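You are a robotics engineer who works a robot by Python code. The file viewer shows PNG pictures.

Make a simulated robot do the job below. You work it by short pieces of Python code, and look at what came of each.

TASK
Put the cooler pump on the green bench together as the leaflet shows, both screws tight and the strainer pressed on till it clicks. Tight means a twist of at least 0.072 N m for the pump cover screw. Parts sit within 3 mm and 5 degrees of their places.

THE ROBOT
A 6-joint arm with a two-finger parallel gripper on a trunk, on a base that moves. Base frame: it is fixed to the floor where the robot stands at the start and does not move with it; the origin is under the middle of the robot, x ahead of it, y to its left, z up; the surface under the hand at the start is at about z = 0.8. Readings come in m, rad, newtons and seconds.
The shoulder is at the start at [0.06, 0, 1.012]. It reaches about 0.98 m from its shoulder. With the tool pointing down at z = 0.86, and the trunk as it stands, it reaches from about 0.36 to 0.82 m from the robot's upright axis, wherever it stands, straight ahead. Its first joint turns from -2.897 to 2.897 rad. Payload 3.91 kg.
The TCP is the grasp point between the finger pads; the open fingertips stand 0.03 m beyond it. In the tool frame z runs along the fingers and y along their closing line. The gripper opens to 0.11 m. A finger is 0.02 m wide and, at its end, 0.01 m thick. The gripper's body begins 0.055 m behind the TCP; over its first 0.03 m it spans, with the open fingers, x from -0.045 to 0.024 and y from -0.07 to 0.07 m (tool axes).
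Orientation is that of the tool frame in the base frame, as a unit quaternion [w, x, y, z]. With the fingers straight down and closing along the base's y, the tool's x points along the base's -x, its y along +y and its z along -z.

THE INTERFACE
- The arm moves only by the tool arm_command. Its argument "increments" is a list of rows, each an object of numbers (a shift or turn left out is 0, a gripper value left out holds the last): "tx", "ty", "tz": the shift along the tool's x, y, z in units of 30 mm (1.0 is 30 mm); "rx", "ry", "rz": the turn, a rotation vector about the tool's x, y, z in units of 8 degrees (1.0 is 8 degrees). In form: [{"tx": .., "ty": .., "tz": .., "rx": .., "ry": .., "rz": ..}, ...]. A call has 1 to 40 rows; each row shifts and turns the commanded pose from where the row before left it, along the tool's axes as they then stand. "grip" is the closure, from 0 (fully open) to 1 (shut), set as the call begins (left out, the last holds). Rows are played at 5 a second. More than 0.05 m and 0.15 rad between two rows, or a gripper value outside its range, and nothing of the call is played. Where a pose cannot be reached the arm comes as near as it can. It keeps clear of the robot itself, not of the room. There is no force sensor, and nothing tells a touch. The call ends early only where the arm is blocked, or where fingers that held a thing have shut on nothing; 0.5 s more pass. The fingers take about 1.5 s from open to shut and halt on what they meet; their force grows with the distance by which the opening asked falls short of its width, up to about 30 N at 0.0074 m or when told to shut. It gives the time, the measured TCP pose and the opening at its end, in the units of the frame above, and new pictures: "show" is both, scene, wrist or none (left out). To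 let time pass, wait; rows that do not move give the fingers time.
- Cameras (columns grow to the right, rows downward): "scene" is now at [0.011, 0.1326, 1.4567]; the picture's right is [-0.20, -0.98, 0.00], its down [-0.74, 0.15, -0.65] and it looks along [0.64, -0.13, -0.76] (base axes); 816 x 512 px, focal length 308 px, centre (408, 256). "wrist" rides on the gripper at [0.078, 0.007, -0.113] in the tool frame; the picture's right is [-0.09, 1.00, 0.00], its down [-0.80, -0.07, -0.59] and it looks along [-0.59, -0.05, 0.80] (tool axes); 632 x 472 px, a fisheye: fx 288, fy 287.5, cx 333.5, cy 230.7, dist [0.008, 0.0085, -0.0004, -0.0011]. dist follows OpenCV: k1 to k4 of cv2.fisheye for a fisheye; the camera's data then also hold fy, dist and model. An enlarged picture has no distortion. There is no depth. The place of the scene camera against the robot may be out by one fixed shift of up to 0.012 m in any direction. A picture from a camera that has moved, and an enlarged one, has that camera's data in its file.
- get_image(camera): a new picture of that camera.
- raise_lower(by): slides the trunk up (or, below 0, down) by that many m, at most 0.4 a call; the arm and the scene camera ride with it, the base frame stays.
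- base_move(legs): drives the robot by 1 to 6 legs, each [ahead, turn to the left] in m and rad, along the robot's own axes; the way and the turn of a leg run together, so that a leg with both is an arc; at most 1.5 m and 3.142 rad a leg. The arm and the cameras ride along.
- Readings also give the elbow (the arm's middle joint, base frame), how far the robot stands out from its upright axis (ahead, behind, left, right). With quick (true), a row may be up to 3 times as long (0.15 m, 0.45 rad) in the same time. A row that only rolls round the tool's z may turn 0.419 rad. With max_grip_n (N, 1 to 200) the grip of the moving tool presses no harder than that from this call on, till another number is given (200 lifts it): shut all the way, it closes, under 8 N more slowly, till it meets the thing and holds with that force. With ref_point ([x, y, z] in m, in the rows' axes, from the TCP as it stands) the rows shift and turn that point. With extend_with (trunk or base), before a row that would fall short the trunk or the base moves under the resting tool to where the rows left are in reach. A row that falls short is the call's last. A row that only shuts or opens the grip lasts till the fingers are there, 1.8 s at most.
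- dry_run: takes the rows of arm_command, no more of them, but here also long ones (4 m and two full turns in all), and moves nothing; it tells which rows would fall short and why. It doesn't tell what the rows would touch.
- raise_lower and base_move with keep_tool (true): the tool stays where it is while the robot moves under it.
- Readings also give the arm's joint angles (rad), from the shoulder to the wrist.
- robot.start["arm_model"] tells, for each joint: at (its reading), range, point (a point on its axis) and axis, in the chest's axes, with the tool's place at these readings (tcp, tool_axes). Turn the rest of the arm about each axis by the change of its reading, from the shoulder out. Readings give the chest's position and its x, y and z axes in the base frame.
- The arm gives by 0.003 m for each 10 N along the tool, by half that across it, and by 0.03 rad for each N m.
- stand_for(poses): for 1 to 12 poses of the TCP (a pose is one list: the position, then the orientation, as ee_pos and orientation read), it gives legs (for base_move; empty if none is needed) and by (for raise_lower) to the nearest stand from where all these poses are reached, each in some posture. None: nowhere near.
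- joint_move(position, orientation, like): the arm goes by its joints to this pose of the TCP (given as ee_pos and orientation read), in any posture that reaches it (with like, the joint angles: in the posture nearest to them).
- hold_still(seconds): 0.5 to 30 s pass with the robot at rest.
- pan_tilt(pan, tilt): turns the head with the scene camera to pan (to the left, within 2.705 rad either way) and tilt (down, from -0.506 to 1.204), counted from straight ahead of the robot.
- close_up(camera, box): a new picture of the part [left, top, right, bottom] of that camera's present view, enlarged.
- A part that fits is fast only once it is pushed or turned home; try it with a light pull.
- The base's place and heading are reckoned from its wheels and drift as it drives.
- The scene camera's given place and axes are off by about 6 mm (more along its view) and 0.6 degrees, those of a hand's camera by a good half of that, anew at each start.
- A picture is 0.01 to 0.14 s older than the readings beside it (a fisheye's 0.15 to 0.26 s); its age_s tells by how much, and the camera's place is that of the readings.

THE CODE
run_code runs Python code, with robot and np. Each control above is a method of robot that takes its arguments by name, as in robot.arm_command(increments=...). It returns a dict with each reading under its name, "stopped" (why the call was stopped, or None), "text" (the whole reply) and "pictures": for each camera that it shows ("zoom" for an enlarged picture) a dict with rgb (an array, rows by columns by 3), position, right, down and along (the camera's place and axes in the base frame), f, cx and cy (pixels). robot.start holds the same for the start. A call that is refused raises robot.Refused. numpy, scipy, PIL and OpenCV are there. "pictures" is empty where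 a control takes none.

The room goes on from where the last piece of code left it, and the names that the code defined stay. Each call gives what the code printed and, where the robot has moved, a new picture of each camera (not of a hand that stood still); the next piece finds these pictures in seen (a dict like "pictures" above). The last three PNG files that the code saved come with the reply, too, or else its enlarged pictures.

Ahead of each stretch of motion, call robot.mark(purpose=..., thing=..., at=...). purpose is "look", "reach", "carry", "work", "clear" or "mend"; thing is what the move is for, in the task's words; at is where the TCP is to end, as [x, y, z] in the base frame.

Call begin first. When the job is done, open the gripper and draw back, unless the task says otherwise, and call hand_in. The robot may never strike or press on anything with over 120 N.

Request:
begin()

```text
The code runs in /workdir/runs/start0.
time_s: 0.0
ee_pos: [0.4275, 0.0489, 1.2076]
orientation: [-0.001, 0.0, 1.0, 0.001]
opening: 0.11
joint angles: [-0.133, -0.099, 0.0, 1.78, 0.0, 1.461, 0.133]
elbow: [0.062, -0.0001, 1.4117]
trunk travel left (down, up): [-0.437, 0.173]
robot x, y, heading: [0.0003, -0.0013, -0.0]
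stands out: [0.472, 0.26, 0.263, 0.263]
chest position: [-0.0, -0.0001, 1.012]
chest axes: [[1.0, 0.0, 0.0], [0.0, 1.0, 0.0], [0.0, 0.0, 1.0]]
head pan, tilt: [-0.197, 0.862]
at 0 s; pictures: scene, wrist
```

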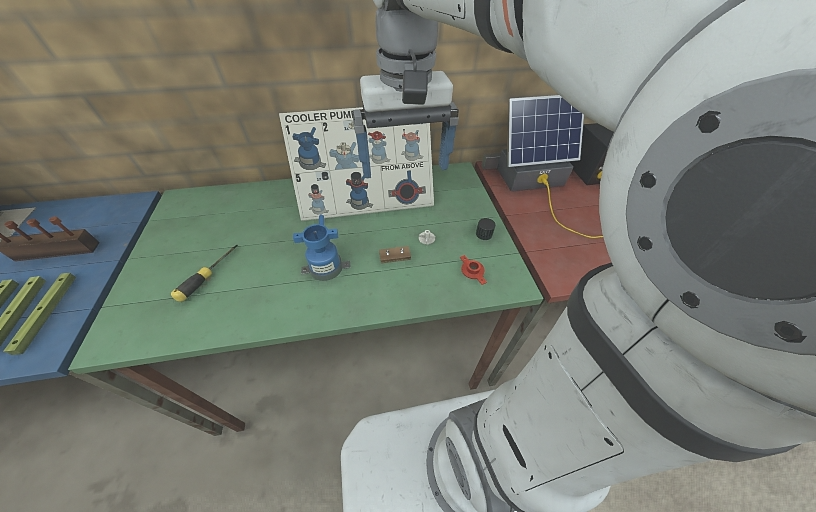

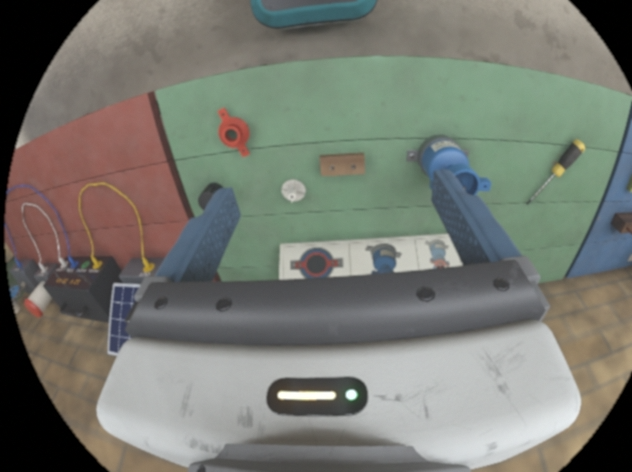

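```python
print(robot.start.keys())
print(robot.start['text'])
print(robot.start['arm_model'])
from PIL import Image
def zoom(cam, box, name):
    r = robot.close_up(camera=cam, box=box)
    p = r['pictures']['zoom']
    Image.fromarray(p['rgb']).save(name)
    return p
z1=zoom('scene',[275,100,445,225],'z1.png')
print({k:v for k,v in z1.items() if k!='rgb'}, z1['rgb'].shape)
z2=zoom('scene',[280,105,370,170],'z2.png')
z3=zoom('scene',[290,160,440,220],'z3.png')
```

```text
dict_keys(['stopped', 'text', 'time_s', 'ee_pos', 'orientation', 'opening', 'joint angles', 'elbow', 'trunk travel left (down, up)', 'robot x, y, heading', 'stands out', 'chest position', 'chest axes', 'head pan, tilt', 'pictures', 'arm_model'])
time_s: 0.0
ee_pos: [0.4275, 0.0489, 1.2076]
orientation: [-0.001, 0.0, 1.0, 0.001]
opening: 0.11
joint angles: [-0.133, -0.099, 0.0, 1.78, 0.0, 1.461, 0.133]
elbow: [0.062, -0.0001, 1.4117]
trunk travel left (down, up): [-0.437, 0.173]
robot x, y, heading: [0.0003, -0.0013, -0.0]
stands out: [0.472, 0.26, 0.263, 0.263]
chest position: [-0.0, -0.0001, 1.012]
chest axes: [[1.0, 0.0, 0.0], [0.0, 1.0, 0.0], [0.0, 0.0, 1.0]]
head pan, tilt: [-0.197, 0.862]
{'at': [-0.13212, -0.09948, 0.0, 1.77936, 0.0, 1.46171, 0.13212], 'range': [[-2.86234, 2.86234], [-1.46608, 2.05949], [0.0, 0.0], [0.03491, 2.56563], [-2.86234, 2.86234], [-2.00713, 2.00713], [-3.00197, 3.00197]], 'point': [[0.06, 0.0, -0.1598], [0.06, 0.0, 0.0002], [0.0481, -0.0016, 0.1196], [0.0579, -0.0003, 0.4019], [0.1786, 0.0157, 0.4266], [0.4266, 0.0487, 0.3992], [0.4266, 0.0487, 0.3292]], 'axis': [[0.0, 0.0, -1.0], [-0.1317, 0.9913, 0.0], [0.0, 0.0, 0.0], [-0.1317, 0.9913, 0.0], [0.9854, 0.1309, -0.1089], [-0.1317, 0.9913, -0.0001], [0.0, -0.0001, -1.0]], 'slides': [False, False, False, False, False, False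, False], 'tcp': [0.4265, 0.0486, 0.1942], 'tool_axes': [[-1.0, 0.0001, 0.0], [0.0001, 1.0, -0.0001], [0.0, -0.0001, -1.0]]}
{'position': array([0.011 , 0.1326, 1.4567]), 'right': array([-0.1964, -0.9805,  0.    ]), 'down': array([-0.7445,  0.1491, -0.6507]), 'along': array([ 0.638 , -0.1279, -0.7593]), 'f': 1261.0, 'cx': 604.6, 'cy': 639.0, 'age_s': 0.034} (512, 816, 3)
at 0 s; pictures: z1.png, z2.png, z3.png
```

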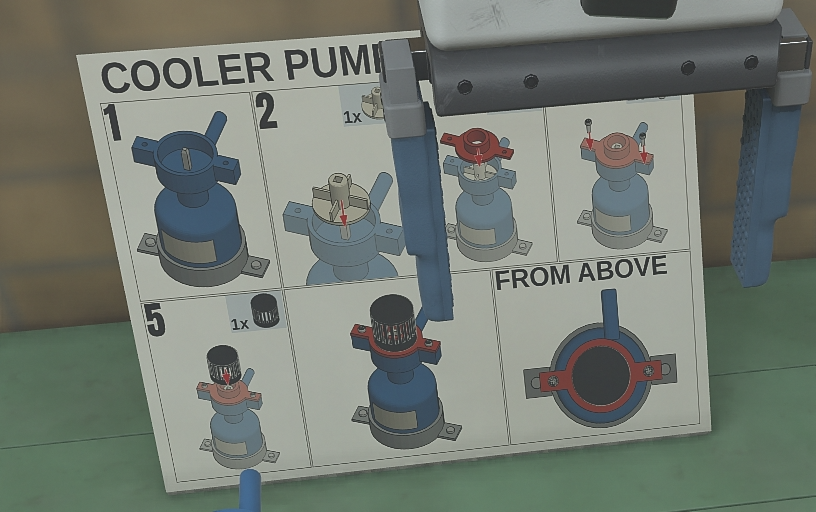

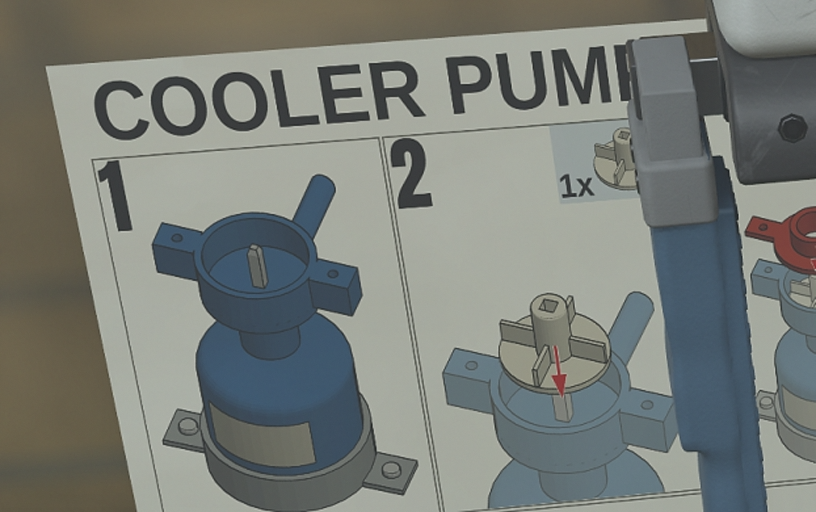

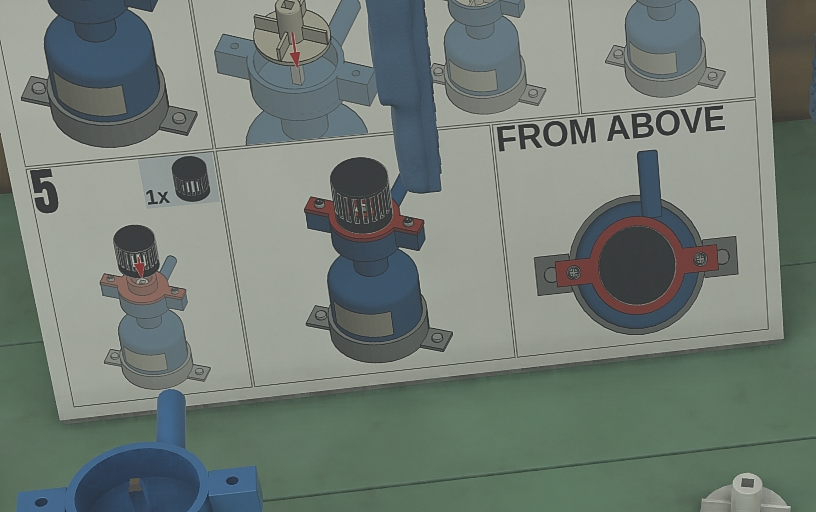

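```python
z1=zoom('scene',[280,210,365,285],'z1.png')
z2=zoom('scene',[372,222,448,270],'z2.png')
z3=zoom('scene',[440,210,520,290],'z3.png')
for z in (z1,z2,z3): print({k:v for k,v in z.items() if k!='rgb'})
```

```text
{'position': array([0.011 , 0.1326, 1.4567]), 'right': array([-0.1964, -0.9805,  0.    ]), 'down': array([-0.7445,  0.1491, -0.6507]), 'along': array([ 0.638 , -0.1279, -0.7593]), 'f': 2101.7, 'cx': 991.7, 'cy': 314.0, 'age_s': 0.034}
{'position': array([0.011 , 0.1326, 1.4567]), 'right': array([-0.1964, -0.9805,  0.    ]), 'down': array([-0.7445,  0.1491, -0.6507]), 'along': array([ 0.638 , -0.1279, -0.7593]), 'f': 3284.0, 'cx': 386.7, 'cy': 362.7, 'age_s': 0.034}
{'position': array([0.011 , 0.1326, 1.4567]), 'right': array([-0.1964, -0.9805,  0.    ]), 'down': array([-0.7445,  0.1491, -0.6507]), 'along': array([ 0.638 , -0.1279, -0.7593]), 'f': 1970.4, 'cx': -52.8, 'cy': 294.4, 'age_s': 0.034}
at 0 s; pictures: z1.png, z2.png, z3.png
```

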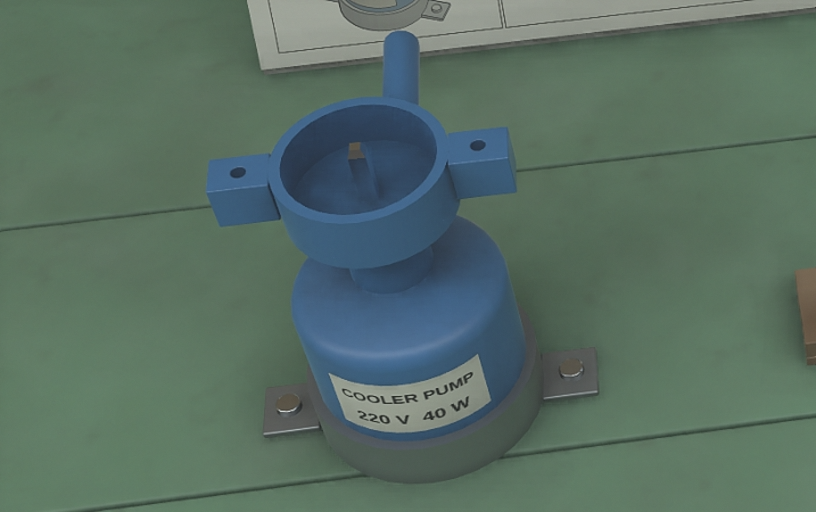

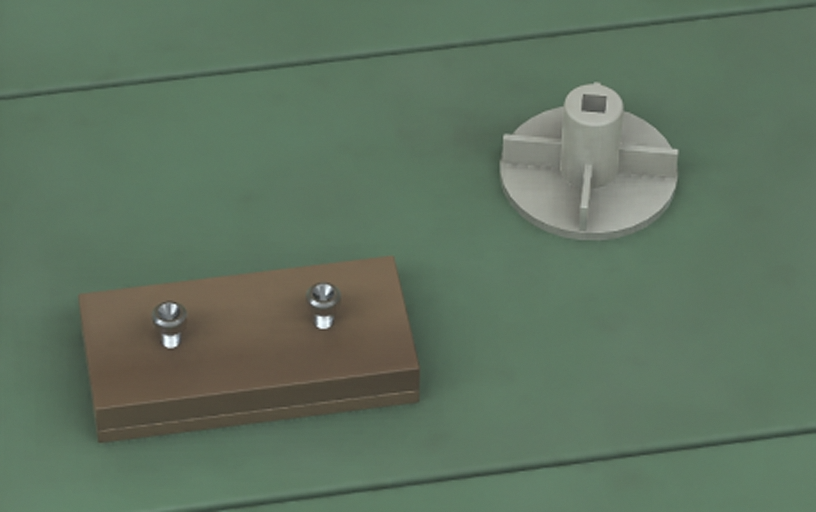

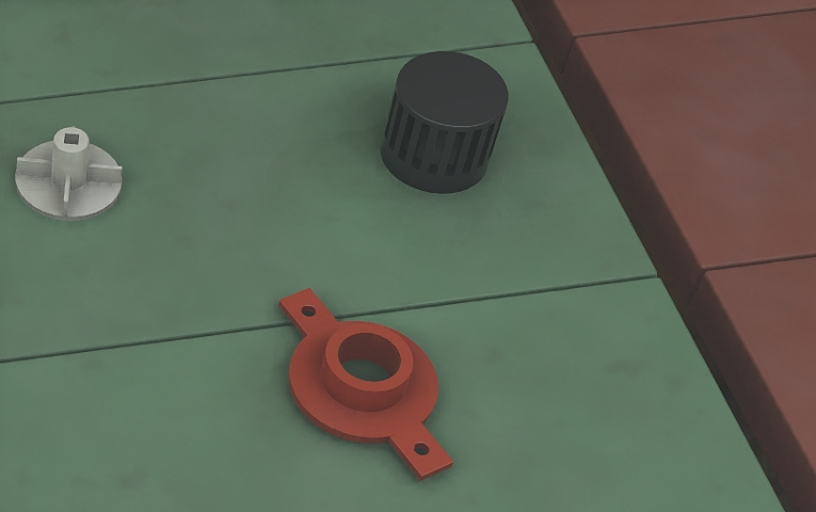

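```python
S0={}
S0['body']=z1; S0['imp']=z2; S0['cov']=z3
S0['drv']=zoom('scene',[160,235,250,310],'z1.png')
S0['bodytop']=zoom('scene',[290,215,345,250],'z2.png')
S0['leaf34']=zoom('scene',[365,115,435,170],'z3.png')
```

```text
at 0 s; pictures: z1.png, z2.png, z3.png
```

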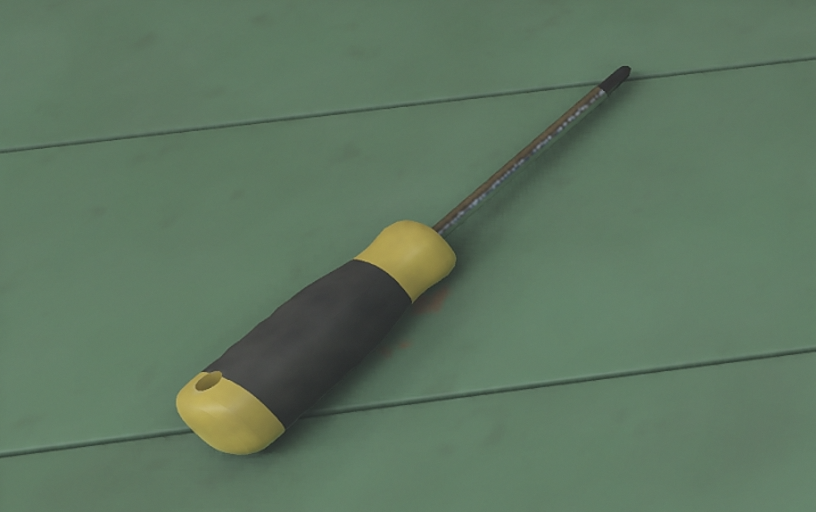

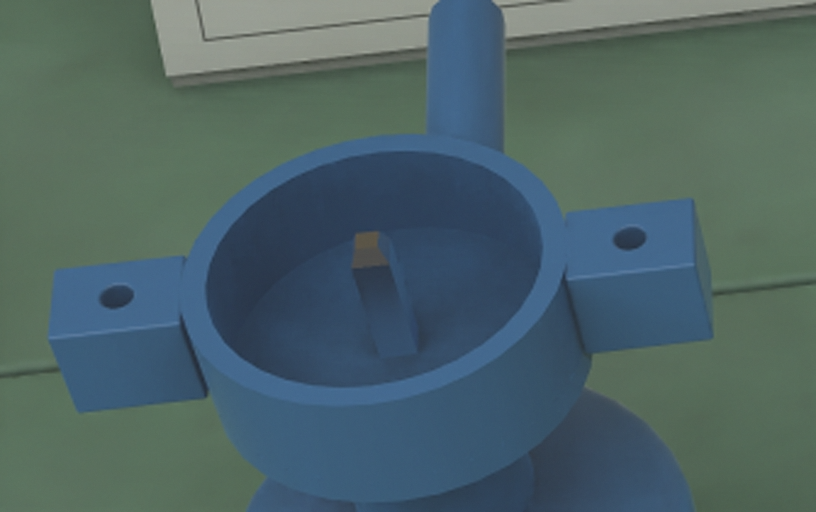

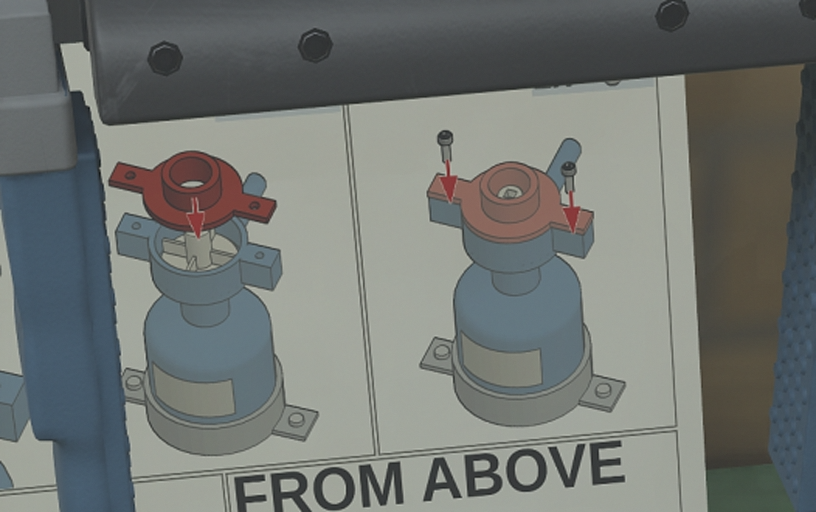

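```python
W0={}
w=robot.get_image(camera='wrist')['pictures']['wrist']
print({k:v for k,v in w.items() if k!='rgb'})
W0['full']=w
W0['body']=zoom('wrist',[400,125,500,205],'z1.png')
W0['imp']=zoom('wrist',[272,140,372,210],'z2.png')
W0['cov']=zoom('wrist',[180,100,300,215],'z3.png')
for z in ('body','imp','cov'): print({k:v for k,v in W0[z].items() if k!='rgb'}, W0[z]['rgb'].shape)
```

```text
{'position': array([0.3483, 0.055 , 1.3195]), 'right': array([ 8.860e-02,  9.961e-01, -8.000e-04]), 'down': array([ 0.8011, -0.0708,  0.5942]), 'along': array([ 0.5918, -0.0534, -0.8043]), 'f': 288.0, 'cx': 333.5, 'cy': 230.7, 'fy': 287.5, 'dist': array([ 0.008 ,  0.0085, -0.0004, -0.0011]), 'model': 'fisheye', 'age_s': 0.216}
{'position': array([0.3483, 0.055 , 1.3195]), 'right': array([ 8.860e-02,  9.961e-01, -8.000e-04]), 'down': array([ 0.8011, -0.0708,  0.5942]), 'along': array([ 0.5918, -0.0534, -0.8043]), 'f': 1407.6, 'cx': -331.6, 'cy': 686.2, 'age_s': 0.216} (632, 632, 3)
{'position': array([0.3483, 0.055 , 1.3195]), 'right': array([ 8.860e-02,  9.961e-01, -8.000e-04]), 'down': array([ 0.8011, -0.0708,  0.5942]), 'along': array([ 0.5918, -0.0534, -0.8043]), 'f': 1740.0, 'cx': 390.1, 'cy': 666.4, 'age_s': 0.216} (632, 632, 3)
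{'position': array([0.3483, 0.055 , 1.3195]), 'right': array([ 8.860e-02,  9.961e-01, -8.000e-04]), 'down': array([ 0.8011, -0.0708,  0.5942]), 'along': array([ 0.5918, -0.0534, -0.8043]), 'f': 1217.4, 'cx': 774.4, 'cy': 679.7, 'age_s': 0.216} (632, 632, 3)
at 0 s; pictures: z1.png, z2.png, z3.png
```

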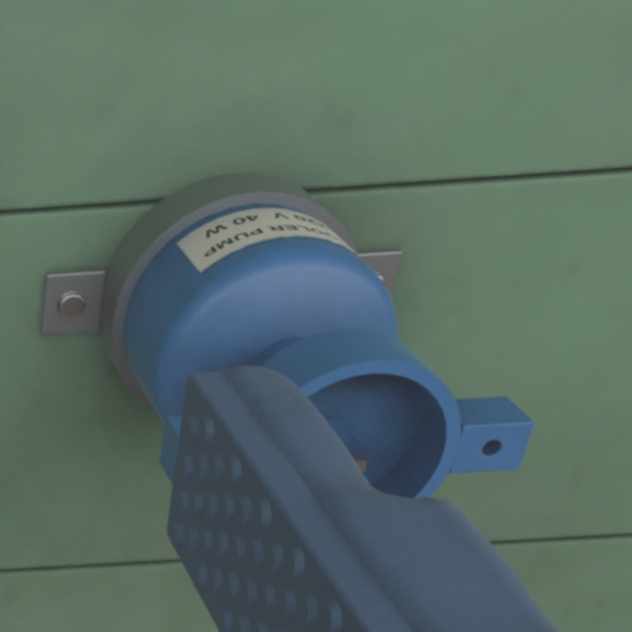

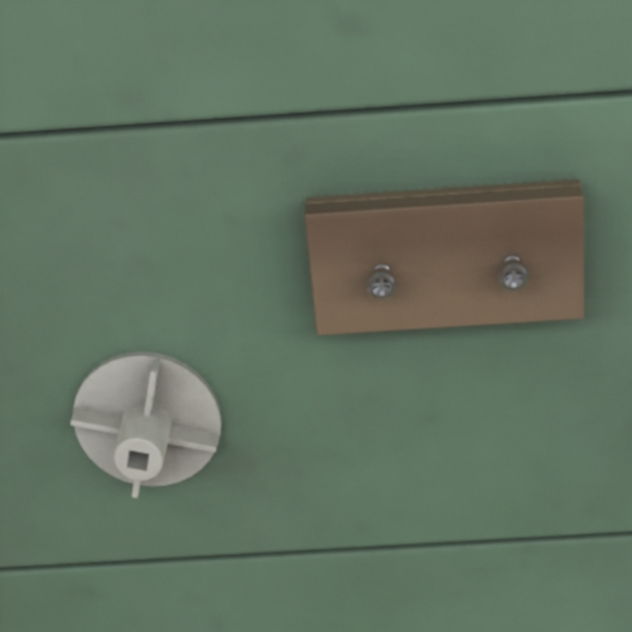

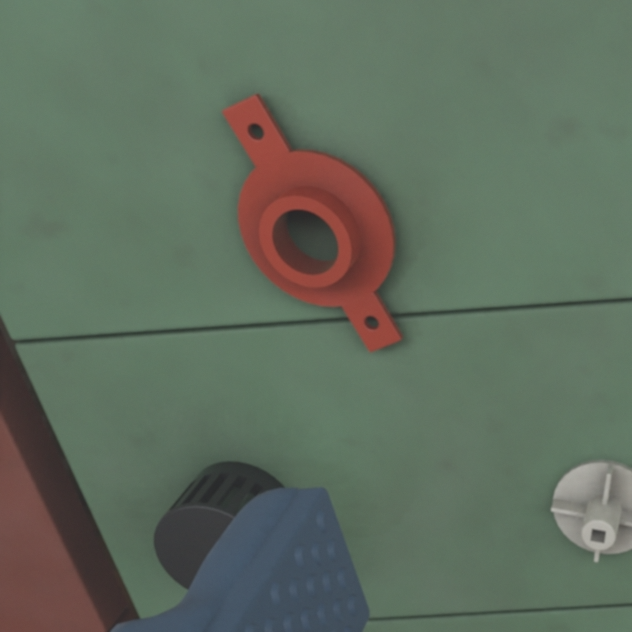

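```python
import cv2
from scipy.spatial.transform import Rotation as Rot
np.set_printoptions(precision=4, suppress=True, linewidth=150)
def ray(p,u,v):
    if p.get('model')=='fisheye':
        K=np.array([[p['f'],0,p['cx']],[0,p['fy'],p['cy']],[0,0,1.]])
        xy=cv2.fisheye.undistortPoints(np.array([[[u,v]]],float),K,np.array(p['dist'],float))[0,0]
    else:
        xy=((u-p['cx'])/p['f'],(v-p['cy'])/p['f'])
    d=np.array(p['along'])+xy[0]*np.array(p['right'])+xy[1]*np.array(p['down'])
    return np.array(p['position'],float), d/np.linalg.norm(d)
def onz(p,u,v,z):
    o,d=ray(p,u,v); return o+d*(z-o[2])/d[2]
def tri(obs):
    A=np.zeros((3,3));b=np.zeros(3);R=[ray(*o) for o in obs]
    for o,d in R:
        M=np.eye(3)-np.outer(d,d);A+=M;b+=M@o
    X=np.linalg.solve(A,b)
    return X,np.array([np.linalg.norm(np.cross(X-o,d)) for o,d in R])
def proj(p,X):
    X=np.atleast_2d(np.array(X,float))-p['position']
    c=np.stack([X@p['right'],X@p['down'],X@p['along']],1)
    if p.get('model')=='fisheye':
        K=np.array([[p['f'],0,p['cx']],[0,p['fy'],p['cy']],[0,0,1.]])
        return cv2.fisheye.projectPoints(c[None],np.zeros(3),np.zeros(3),K,np.array(p['dist'],float))[0][0]
    return np.stack([p['cx']+p['f']*c[:,0]/c[:,2],p['cy']+p['f']*c[:,1]/c[:,2]],1)
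pairs={
'imp top':[(S0['imp'],594,103),(W0['imp'],138,460)],
'screwL':[(S0['imp'],169.5,312),(W0['imp'],513,277)],
'screwR':[(S0['imp'],323,293),(W0['imp'],381,286)],
'blk corner NL':[(S0['imp'],96,408),(W0['imp'],583,196)],
'blk corner NR':[(S0['imp'],419,369),(W0['imp'],306,214)],
'blk corner FR':[(S0['imp'],394,257),(W0['imp'],318,334)],
'blk corner FL':[(S0['imp'],80,294),(W0['imp'],584,318)],
'cov hole far':[(S0['cov'],308.5,311),(W0['cov'],371.5,322.5)],
'cov hole near':[(S0['cov'],421.5,449),(W0['cov'],255.5,131)],
'cov top':[(S0['cov'],369,357),(W0['cov'],305,241.5)],
'body holeL':[(S0['body'],238,172.5),(W0['body'],492,447.5)],
'foot R corner near':[(S0['body'],598,392),(W0['body'],47,274)],
'foot R corner far':[(S0['body'],596,348),(W0['body'],42,333)],
'boltR':[(S0['body'],570,366),(W0['body'],71,305)],
}
for k,o in pairs.items():
    print(k,*tri(o))
W0['drv']=zoom('wrist',[515,130,600,215],'z1.png')
```

```text
imp top [ 0.6226 -0.0499  0.8241] [0.0023 0.0023]
screwL [0.5716 0.0748 0.8215] [0.0025 0.0025]
screwR [0.5711 0.0345 0.8209] [0.0026 0.0026]
blk corner NL [0.552  0.0975 0.8111] [0.0025 0.0025]
blk corner NR [0.5506 0.0133 0.8094] [0.0026 0.0026]
blk corner FR [0.5909 0.0121 0.8089] [0.0023 0.0023]
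blk corner FL [0.5924 0.0965 0.8104] [0.002 0.002]
cov hole far [ 0.5212 -0.133   0.8026] [0.0032 0.0032]
cov hole near [ 0.4411 -0.1557  0.8031] [0.0039 0.0039]
cov top [ 0.481  -0.1444  0.8173] [0.0036 0.0036]
body holeL [0.5671 0.2886 0.931 ] [0.0012 0.0012]
foot R corner near [0.5512 0.1818 0.801 ] [0.0023 0.0023]
foot R corner far [0.5746 0.1812 0.8008] [0.0019 0.0019]
boltR [0.5626 0.1911 0.8056] [0.0027 0.0027]
at 0 s; pictures: z1.png
```

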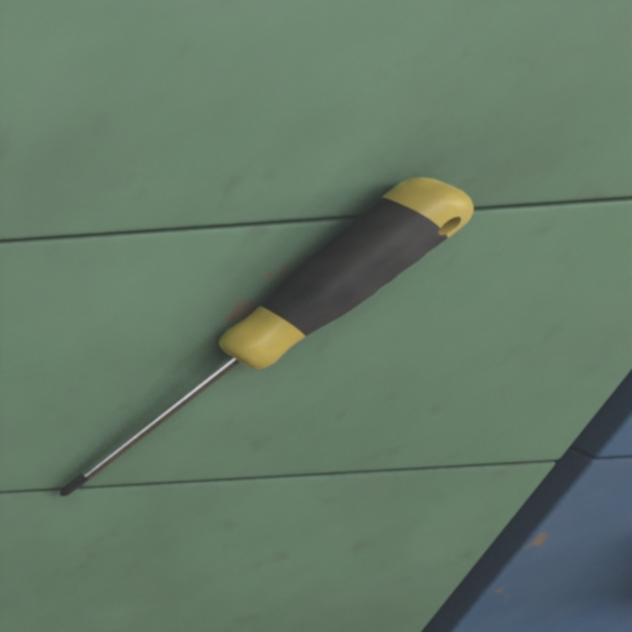

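```python
W0['fL']=zoom('wrist',[170,170,270,270],'z1.png')
W0['fR']=zoom('wrist',[410,155,510,255],'z2.png')
S0['fing']=zoom('scene',[345,105,470,185],'z3.png')
def pose(r):
    q=r['orientation']; return np.array(r['ee_pos'],float), Rot.from_quat([q[1],q[2],q[3],q[0]])
p0,R0=pose(robot.start)
print(robot.start['ee_pos'],robot.start['orientation'],robot.start['joint angles'],robot.start['opening'])
for nm,p in (('fL',W0['fL']),('fR',W0['fR']),('S',S0['fing'])):
    print(nm,p['f'],p['cx'],p['cy'])
    for sy in (-1,1):
        print(sy,proj(p,[p0+R0.apply([sx*0.01,sy*0.055,0.03]) for sx in (-1,0,1)]).round(1).tolist())
```

```text
[0.4275, 0.0489, 1.2076] [-0.001, 0.0, 1.0, 0.001] [-0.133, -0.099, 0.0, 1.78, 0.0, 1.461, 0.133] 0.11
fL 1500.1 968.2 380.1
-1 [[503.0, 303.8], [478.2, 228.0], [451.4, 146.5]]
1 [[1486.9, 231.0], [1498.0, 149.6], [1509.9, 61.8]]
fR 1417.5 -386.5 466.3
-1 [[-826.0, 394.2], [-849.6, 322.6], [-874.8, 245.6]]
1 [[103.7, 325.4], [114.1, 248.5], [125.4, 165.6]]
S 1970.4 411.2 966.4
-1 [[616.1, 352.1], [626.6, 373.7], [637.3, 395.9]]
1 [[186.2, 399.8], [191.3, 422.7], [196.5, 446.2]]
at 0 s; pictures: z1.png, z2.png, z3.png
```

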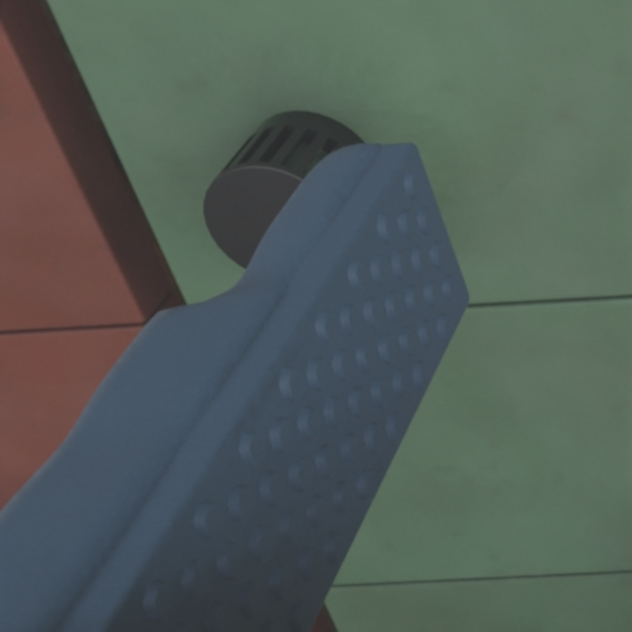

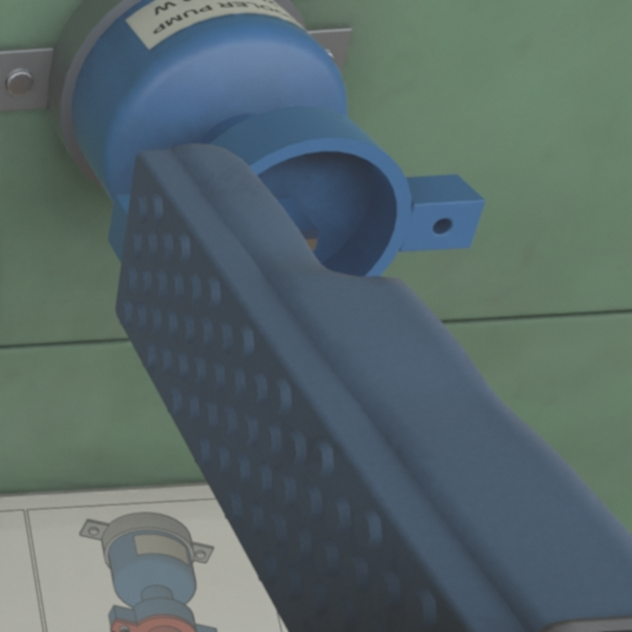

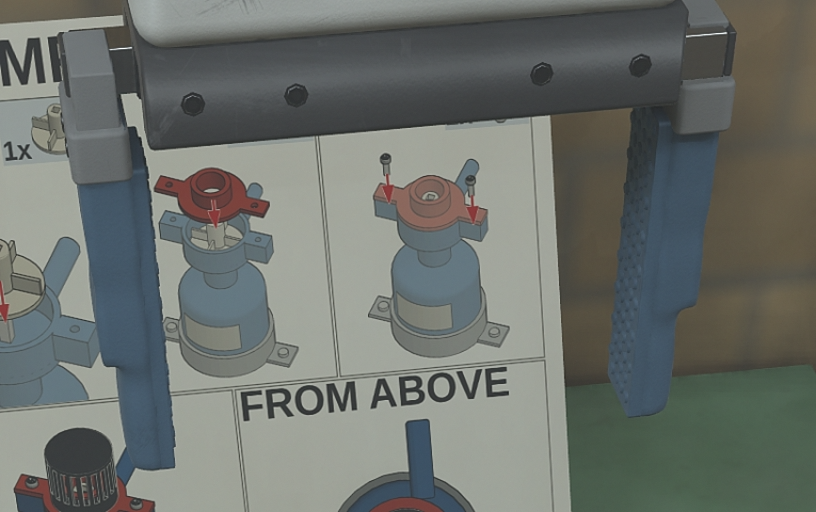

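```python
from scipy.spatial.transform import Slerp
from scipy.optimize import least_squares
from scipy.ndimage import map_coordinates, gaussian_filter
Rdown=Rot.from_matrix(np.diag([-1.,1,-1]))
def Ryaw(deg): return Rot.from_euler('z',deg,degrees=True)*Rdown
CMD={'p':np.array([0.4265,0.0486,1.2062]),'R':Rdown}
LOG=[]
def rows_from(poses):
    p,R=CMD['p'].copy(),CMD['R'];rows=[]
    for P,Q in poses:
        t=R.inv().apply(np.array(P)-p)/0.03; r=np.degrees((R.inv()*Q).as_rotvec())/8
        rows.append(dict(tx=float(t[0]),ty=float(t[1]),tz=float(t[2]),rx=float(r[0]),ry=float(r[1]),rz=float(r[2])))
        p,R=np.array(P,float),Q
    return rows
def yaw_of(R):
    m=(R*Rdown.inv()).as_matrix(); return np.degrees(np.arctan2(m[1,0],m[0,0]))
def report(r):
    p,R=pose(r)
    print('t',r['time_s'],'stopped',r['stopped'],'pos',p,'err mm',((p-CMD['p'])*1000).round(1),'rot err mrad',((R*CMD['R'].inv()).as_rotvec()*1000).round(1),'open',r['opening'],'q',r['joint angles'],'chest',r['chest position'])
def play(poses,**kw):
    rows=rows_from(poses)
    r=robot.arm_command(increments=rows,**kw)
    CMD['p'],CMD['R']=np.array(poses[-1][0],float),poses[-1][1]
    LOG.append(dict(r=r,p=CMD['p'].copy(),R=CMD['R']))
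    report(r)
    if r['stopped']: print(r['text'])
    return r
def bez(ctrl,n=400):
    from math import comb
    c=np.array(ctrl,float);k=len(c)-1;t=np.linspace(0,1,n)[:,None]
    return sum(comb(k,i)*t**i*(1-t)**(k-i)*c[i] for i in range(k+1))
def rounded(pts,rad=0.03):
    pts=[np.array(p,float) for p in pts];out=[pts[0][None]]
    for a,b,c in zip(pts,pts[1:],pts[2:]):
        r1=min(rad,np.linalg.norm(b-a)*0.5);r2=min(rad,np.linalg.norm(c-b)*0.5)
        s=b+(a-b)/np.linalg.norm(a-b)*r1;e=b+(c-b)/np.linalg.norm(c-b)*r2
        out.append(bez([s,b,e],40))
    out.append(pts[-1][None]);return np.vstack(out)
def path(curve,yaw0,yaw1,vmax=0.04,wmax=8.0,win=(0,1),nmin=2):
    # poses along a curve, eased; yaw turns within the window win of the way
    s=np.r_[0,np.cumsum(np.linalg.norm(np.diff(curve,axis=0),axis=1))];L=s[-1]
    for n in range(nmin,200):
        t=np.linspace(0,1,2001);a=min(0.5,max(0.2,2.5/n));v=np.minimum(1,np.minimum(t,1-t)/a);u=np.cumsum(v);u=(u-u[0])/(u[-1]-u[0])
        U=np.interp(np.arange(n+1)/n,t,u)
        w=np.clip((U-win[0])/(win[1]-win[0]),0,1);Y=yaw0+(yaw1-yaw0)*w
        if np.diff(U).max()*L<=vmax and np.abs(np.diff(Y)).max()<=wmax: break
    P=np.stack([np.interp(U*L,s,curve[:,i]) for i in range(3)],1) if L>0 else np.repeat(curve[:1],n+1,0)
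    return [(P[i],Ryaw(Y[i])) for i in range(1,n+1)]
def G(op): return float(np.clip(1-op/0.11,0,1))
sc=robot.start['pictures']['scene']
print('leaflet bottom',onz(sc,301,219,0.8),onz(sc,435,206,0.8))
a=onz(W0['imp'],71,424,0.811);b=onz(W0['imp'],215,449,0.811);print('vane',a,b,np.linalg.norm(a-b),np.degrees(np.arctan2(*(b-a)[[1,0]])))
a=onz(S0['imp'],504,136,0.811);b=onz(S0['imp'],678,152,0.811);print('vane',a,b,np.linalg.norm(a-b),np.degrees(np.arctan2(*(a-b)[[1,0]])))
print(tri([(S0['imp'],504,136),(W0['imp'],215,449)]),tri([(S0['imp'],678,152),(W0['imp'],71,424)]))
a=onz(S0['bodytop'],116.5,297,0.931);b=onz(S0['bodytop'],630,238,0.931);print('holes',a,b,np.linalg.norm(a-b),np.degrees(np.arctan2(*(a-b)[[1,0]])))
a=onz(S0['bodytop'],353,268,0.925);b=onz(S0['bodytop'],389,264.5,0.925);print('shaft',a,b,np.linalg.norm(a-b),np.degrees(np.arctan2(*(a-b)[[1,0]])))
print('drv tip',tri([(S0['drv'],629,69),(W0['drv'],62,493)]),'drv neck',tri([(S0['drv'],437,231),(W0['drv'],236,360)]),'hole',tri([(S0['drv'],208,381),(W0['drv'],450,227)]))
P1=path(bez([CMD['p'],[0.58,-0.03,1.10],[0.621,-0.05,0.98],[0.621,-0.05,0.895]]),0,-14)
print(len(P1)); print(robot.dry_run(increments=rows_from(P1))['text'])
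```

```text
leaflet bottom [0.7782 0.3205 0.8   ] [ 0.7562 -0.1066  0.8   ]
vane [ 0.6143 -0.0747  0.811 ] [ 0.6278 -0.0288  0.811 ] 0.04781591743997802 73.63541180239976
vane [ 0.6278 -0.024   0.811 ] [ 0.6124 -0.0694  0.811 ] 0.047929092824666814 71.31704518118458
(array([ 0.6291, -0.0267,  0.8093]), array([0.0024, 0.0024])) (array([ 0.6169, -0.0734,  0.8063]), array([0.0025, 0.0025]))
holes [0.5683 0.2896 0.931 ] [0.5656 0.207  0.931 ] 0.08272516573878048 88.14382718958461
shaft [0.5738 0.2532 0.925 ] [0.5735 0.2473 0.925 ] 0.0058730828480535995 86.67028468322229
drv tip (array([0.6846, 0.4893, 0.8129]), array([0.0021, 0.0021])) drv neck (array([0.5997, 0.5424, 0.8236]), array([0.0018, 0.0018])) hole (array([0.5303, 0.5975, 0.8387]), array([0.0016, 0.0016]))
13
every row is in reach
at 0 s; pictures: scene, wrist
```

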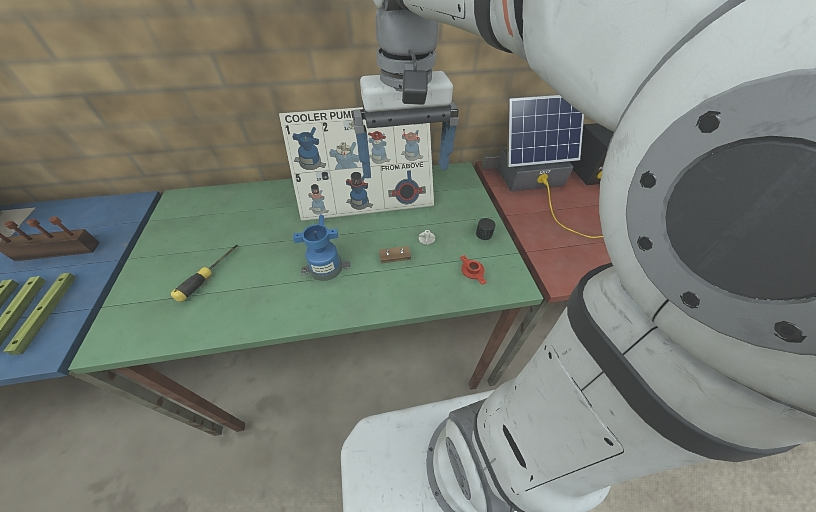

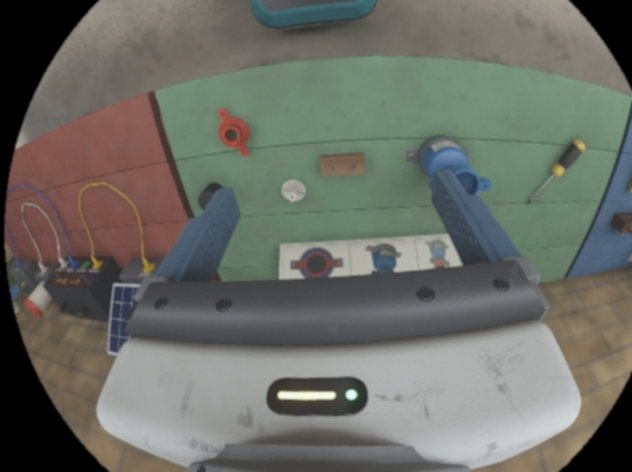

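```python
def zoom_at(cam,X,half,name=None,full=None):
    full=full or robot.get_image(camera=cam)['pictures'][cam]
    u,v=proj(full,X)[0];H,W=full['rgb'].shape[:2]
    hx=half*(1.6 if cam=='scene' else 1)
    box=[int(max(0,u-hx)),int(max(0,v-half)),int(min(W,u+hx)),int(min(H,v+half))]
    p=robot.close_up(camera=cam,box=box)['pictures']['zoom']
    if name: Image.fromarray(p['rgb']).save(name)
    return p
S0['str']=zoom_at('scene',[0.61,-0.23,0.82],22)
S0['cov2']=zoom_at('scene',[0.481,-0.144,0.81],22)
W0['cov2']=zoom_at('wrist',[0.481,-0.144,0.81],30)
robot.mark(purpose='reach',thing='impeller',at=[0.621,-0.051,0.843])
P1=path(bez([CMD['p'],[0.58,-0.03,1.10],[0.621,-0.051,0.98],[0.621,-0.051,0.885]]),0,-17,win=(0,0.85))
r=play(P1,grip=G(0.04))
W1={};S1={}
W1['full']=robot.get_image(camera='wrist')['pictures']['wrist']
W1['imp']=zoom_at('wrist',[0.622,-0.051,0.82],60,'z1.png')
S1['leaf']=zoom('scene',[275,95,445,225],'z2.png')
S1['imp']=zoom_at('scene',[0.622,-0.051,0.84],30,'z3.png')
```

```text
t 3.2 stopped None pos [ 0.6208 -0.0498  0.8861] err mm [-0.2  1.2  1.1] rot err mrad [0.3 2.  5.6] open 0.0407 q [0.089, 0.628, 0.0, 1.691, -0.002, 0.82, 0.204] chest [0.0002, -0.0001, 1.012]
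at 3 s; pictures: scene, wrist, z1.png, z2.png, z3.png
```

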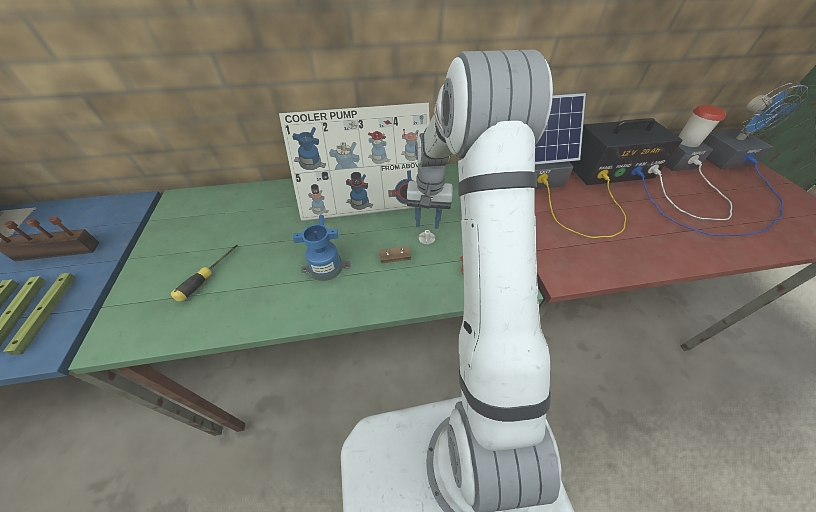

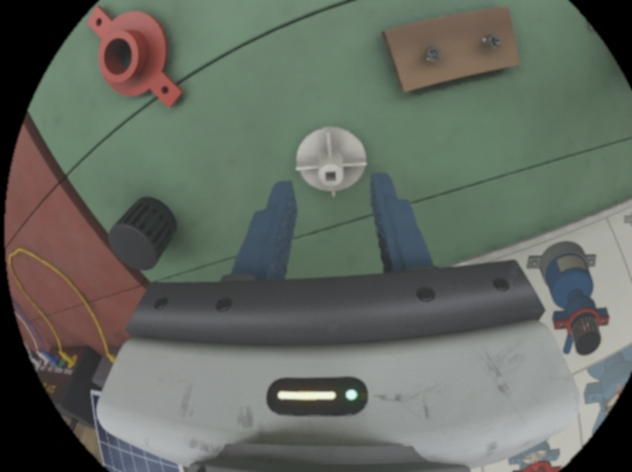

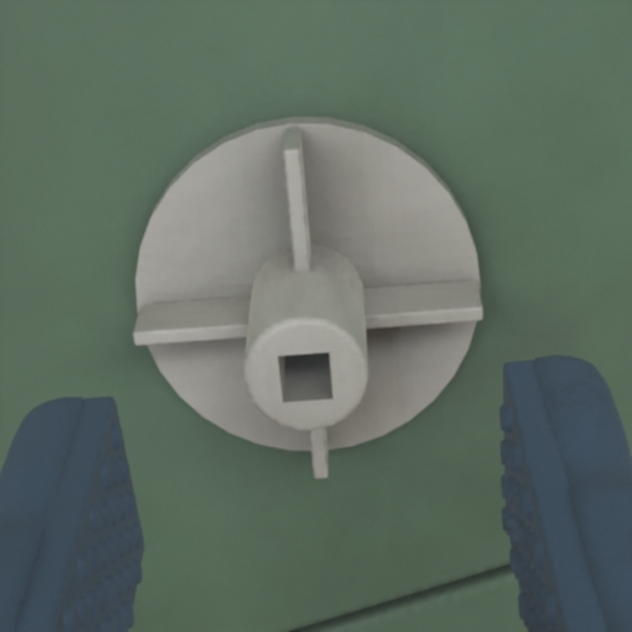

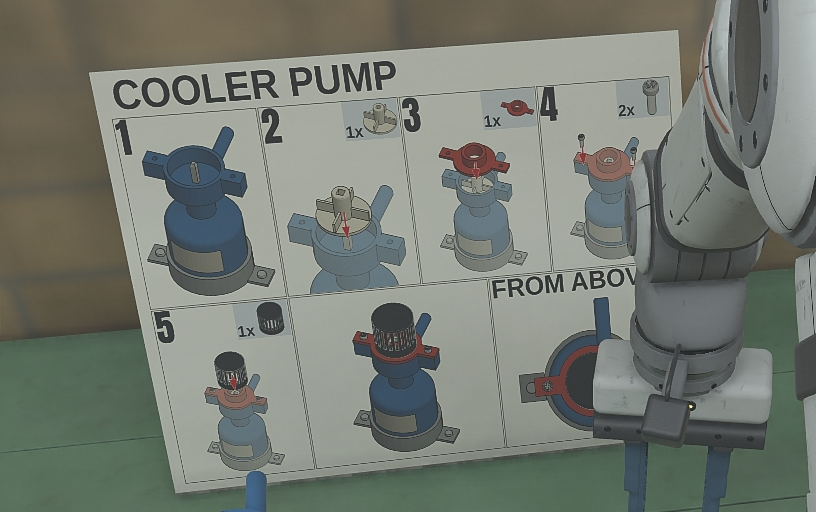

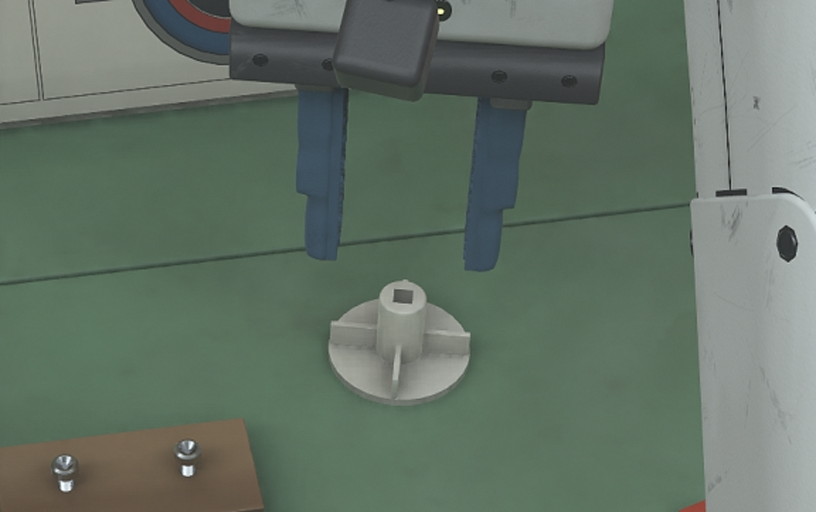

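```python
W1['blk']=zoom('wrist',[378,0,525,100],'z1.png')
W1['cov']=zoom('wrist',[80,2,190,112],'z2.png')
W1['fing']=zoom('wrist',[255,150,415,280],'z3.png')
W1['str']=zoom('wrist',[98,188,188,278],'z4.png')
for k in W1: print(k,{a:b for a,b in W1[k].items() if a!='rgb'})
Image.fromarray(W1['blk']['rgb']).save('z1.png');Image.fromarray(W1['cov']['rgb']).save('z2.png');Image.fromarray(W1['fing']['rgb']).save('z3.png')
```

```text
full {'position': array([ 0.5481, -0.0209,  0.998 ]), 'right': array([ 0.372 ,  0.9282, -0.0011]), 'down': array([ 0.7467, -0.2984,  0.5945]), 'along': array([ 0.5515, -0.2219, -0.8041]), 'f': 288.0, 'cx': 333.5, 'cy': 230.7, 'fy': 287.5, 'dist': array([ 0.008 ,  0.0085, -0.0004, -0.0011]), 'model': 'fisheye', 'age_s': 0.202}
imp {'position': array([ 0.5481, -0.0209,  0.998 ]), 'right': array([ 0.372 ,  0.9282, -0.0011]), 'down': array([ 0.7467, -0.2984,  0.5945]), 'along': array([ 0.5515, -0.2219, -0.8041]), 'f': 1399.2, 'cx': 318.7, 'cy': 644.9, 'age_s': 0.202}
blk {'position': array([ 0.5481, -0.0209,  0.998 ]), 'right': array([ 0.372 ,  0.9282, -0.0011]), 'down': array([ 0.7467, -0.2984,  0.5945]), 'along': array([ 0.5515, -0.2219, -0.8041]), 'f': 714.1, 'cx': -119.5, 'cy': 944.8, 'age_s': 0.202}
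cov {'position': array([ 0.5481, -0.0209,  0.998 ]), 'right': array([ 0.372 ,  0.9282, -0.0011]), 'down': array([ 0.7467, -0.2984,  0.5945]), 'along': array([ 0.5515, -0.2219, -0.8041]), 'f': 379.5, 'cx': 813.6, 'cy': 813.6, 'age_s': 0.202}
fing {'position': array([ 0.5481, -0.0209,  0.998 ]), 'right': array([ 0.372 ,  0.9282, -0.0011]), 'down': array([ 0.7467, -0.2984,  0.5945]), 'along': array([ 0.5515, -0.2219, -0.8041]), 'f': 1079.9, 'cx': 309.6, 'cy': 379.8, 'age_s': 0.202}
str {'position': array([ 0.5481, -0.0209,  0.998 ]), 'right': array([ 0.372 ,  0.9282, -0.0011]), 'down': array([ 0.7467, -0.2984,  0.5945]), 'along': array([ 0.5515, -0.2219, -0.8041]), 'f': 1231.1, 'cx': 1310.6, 'cy': 302.9, 'age_s': 0.202}
at 3 s; pictures: z1.png, z2.png, z3.png
```

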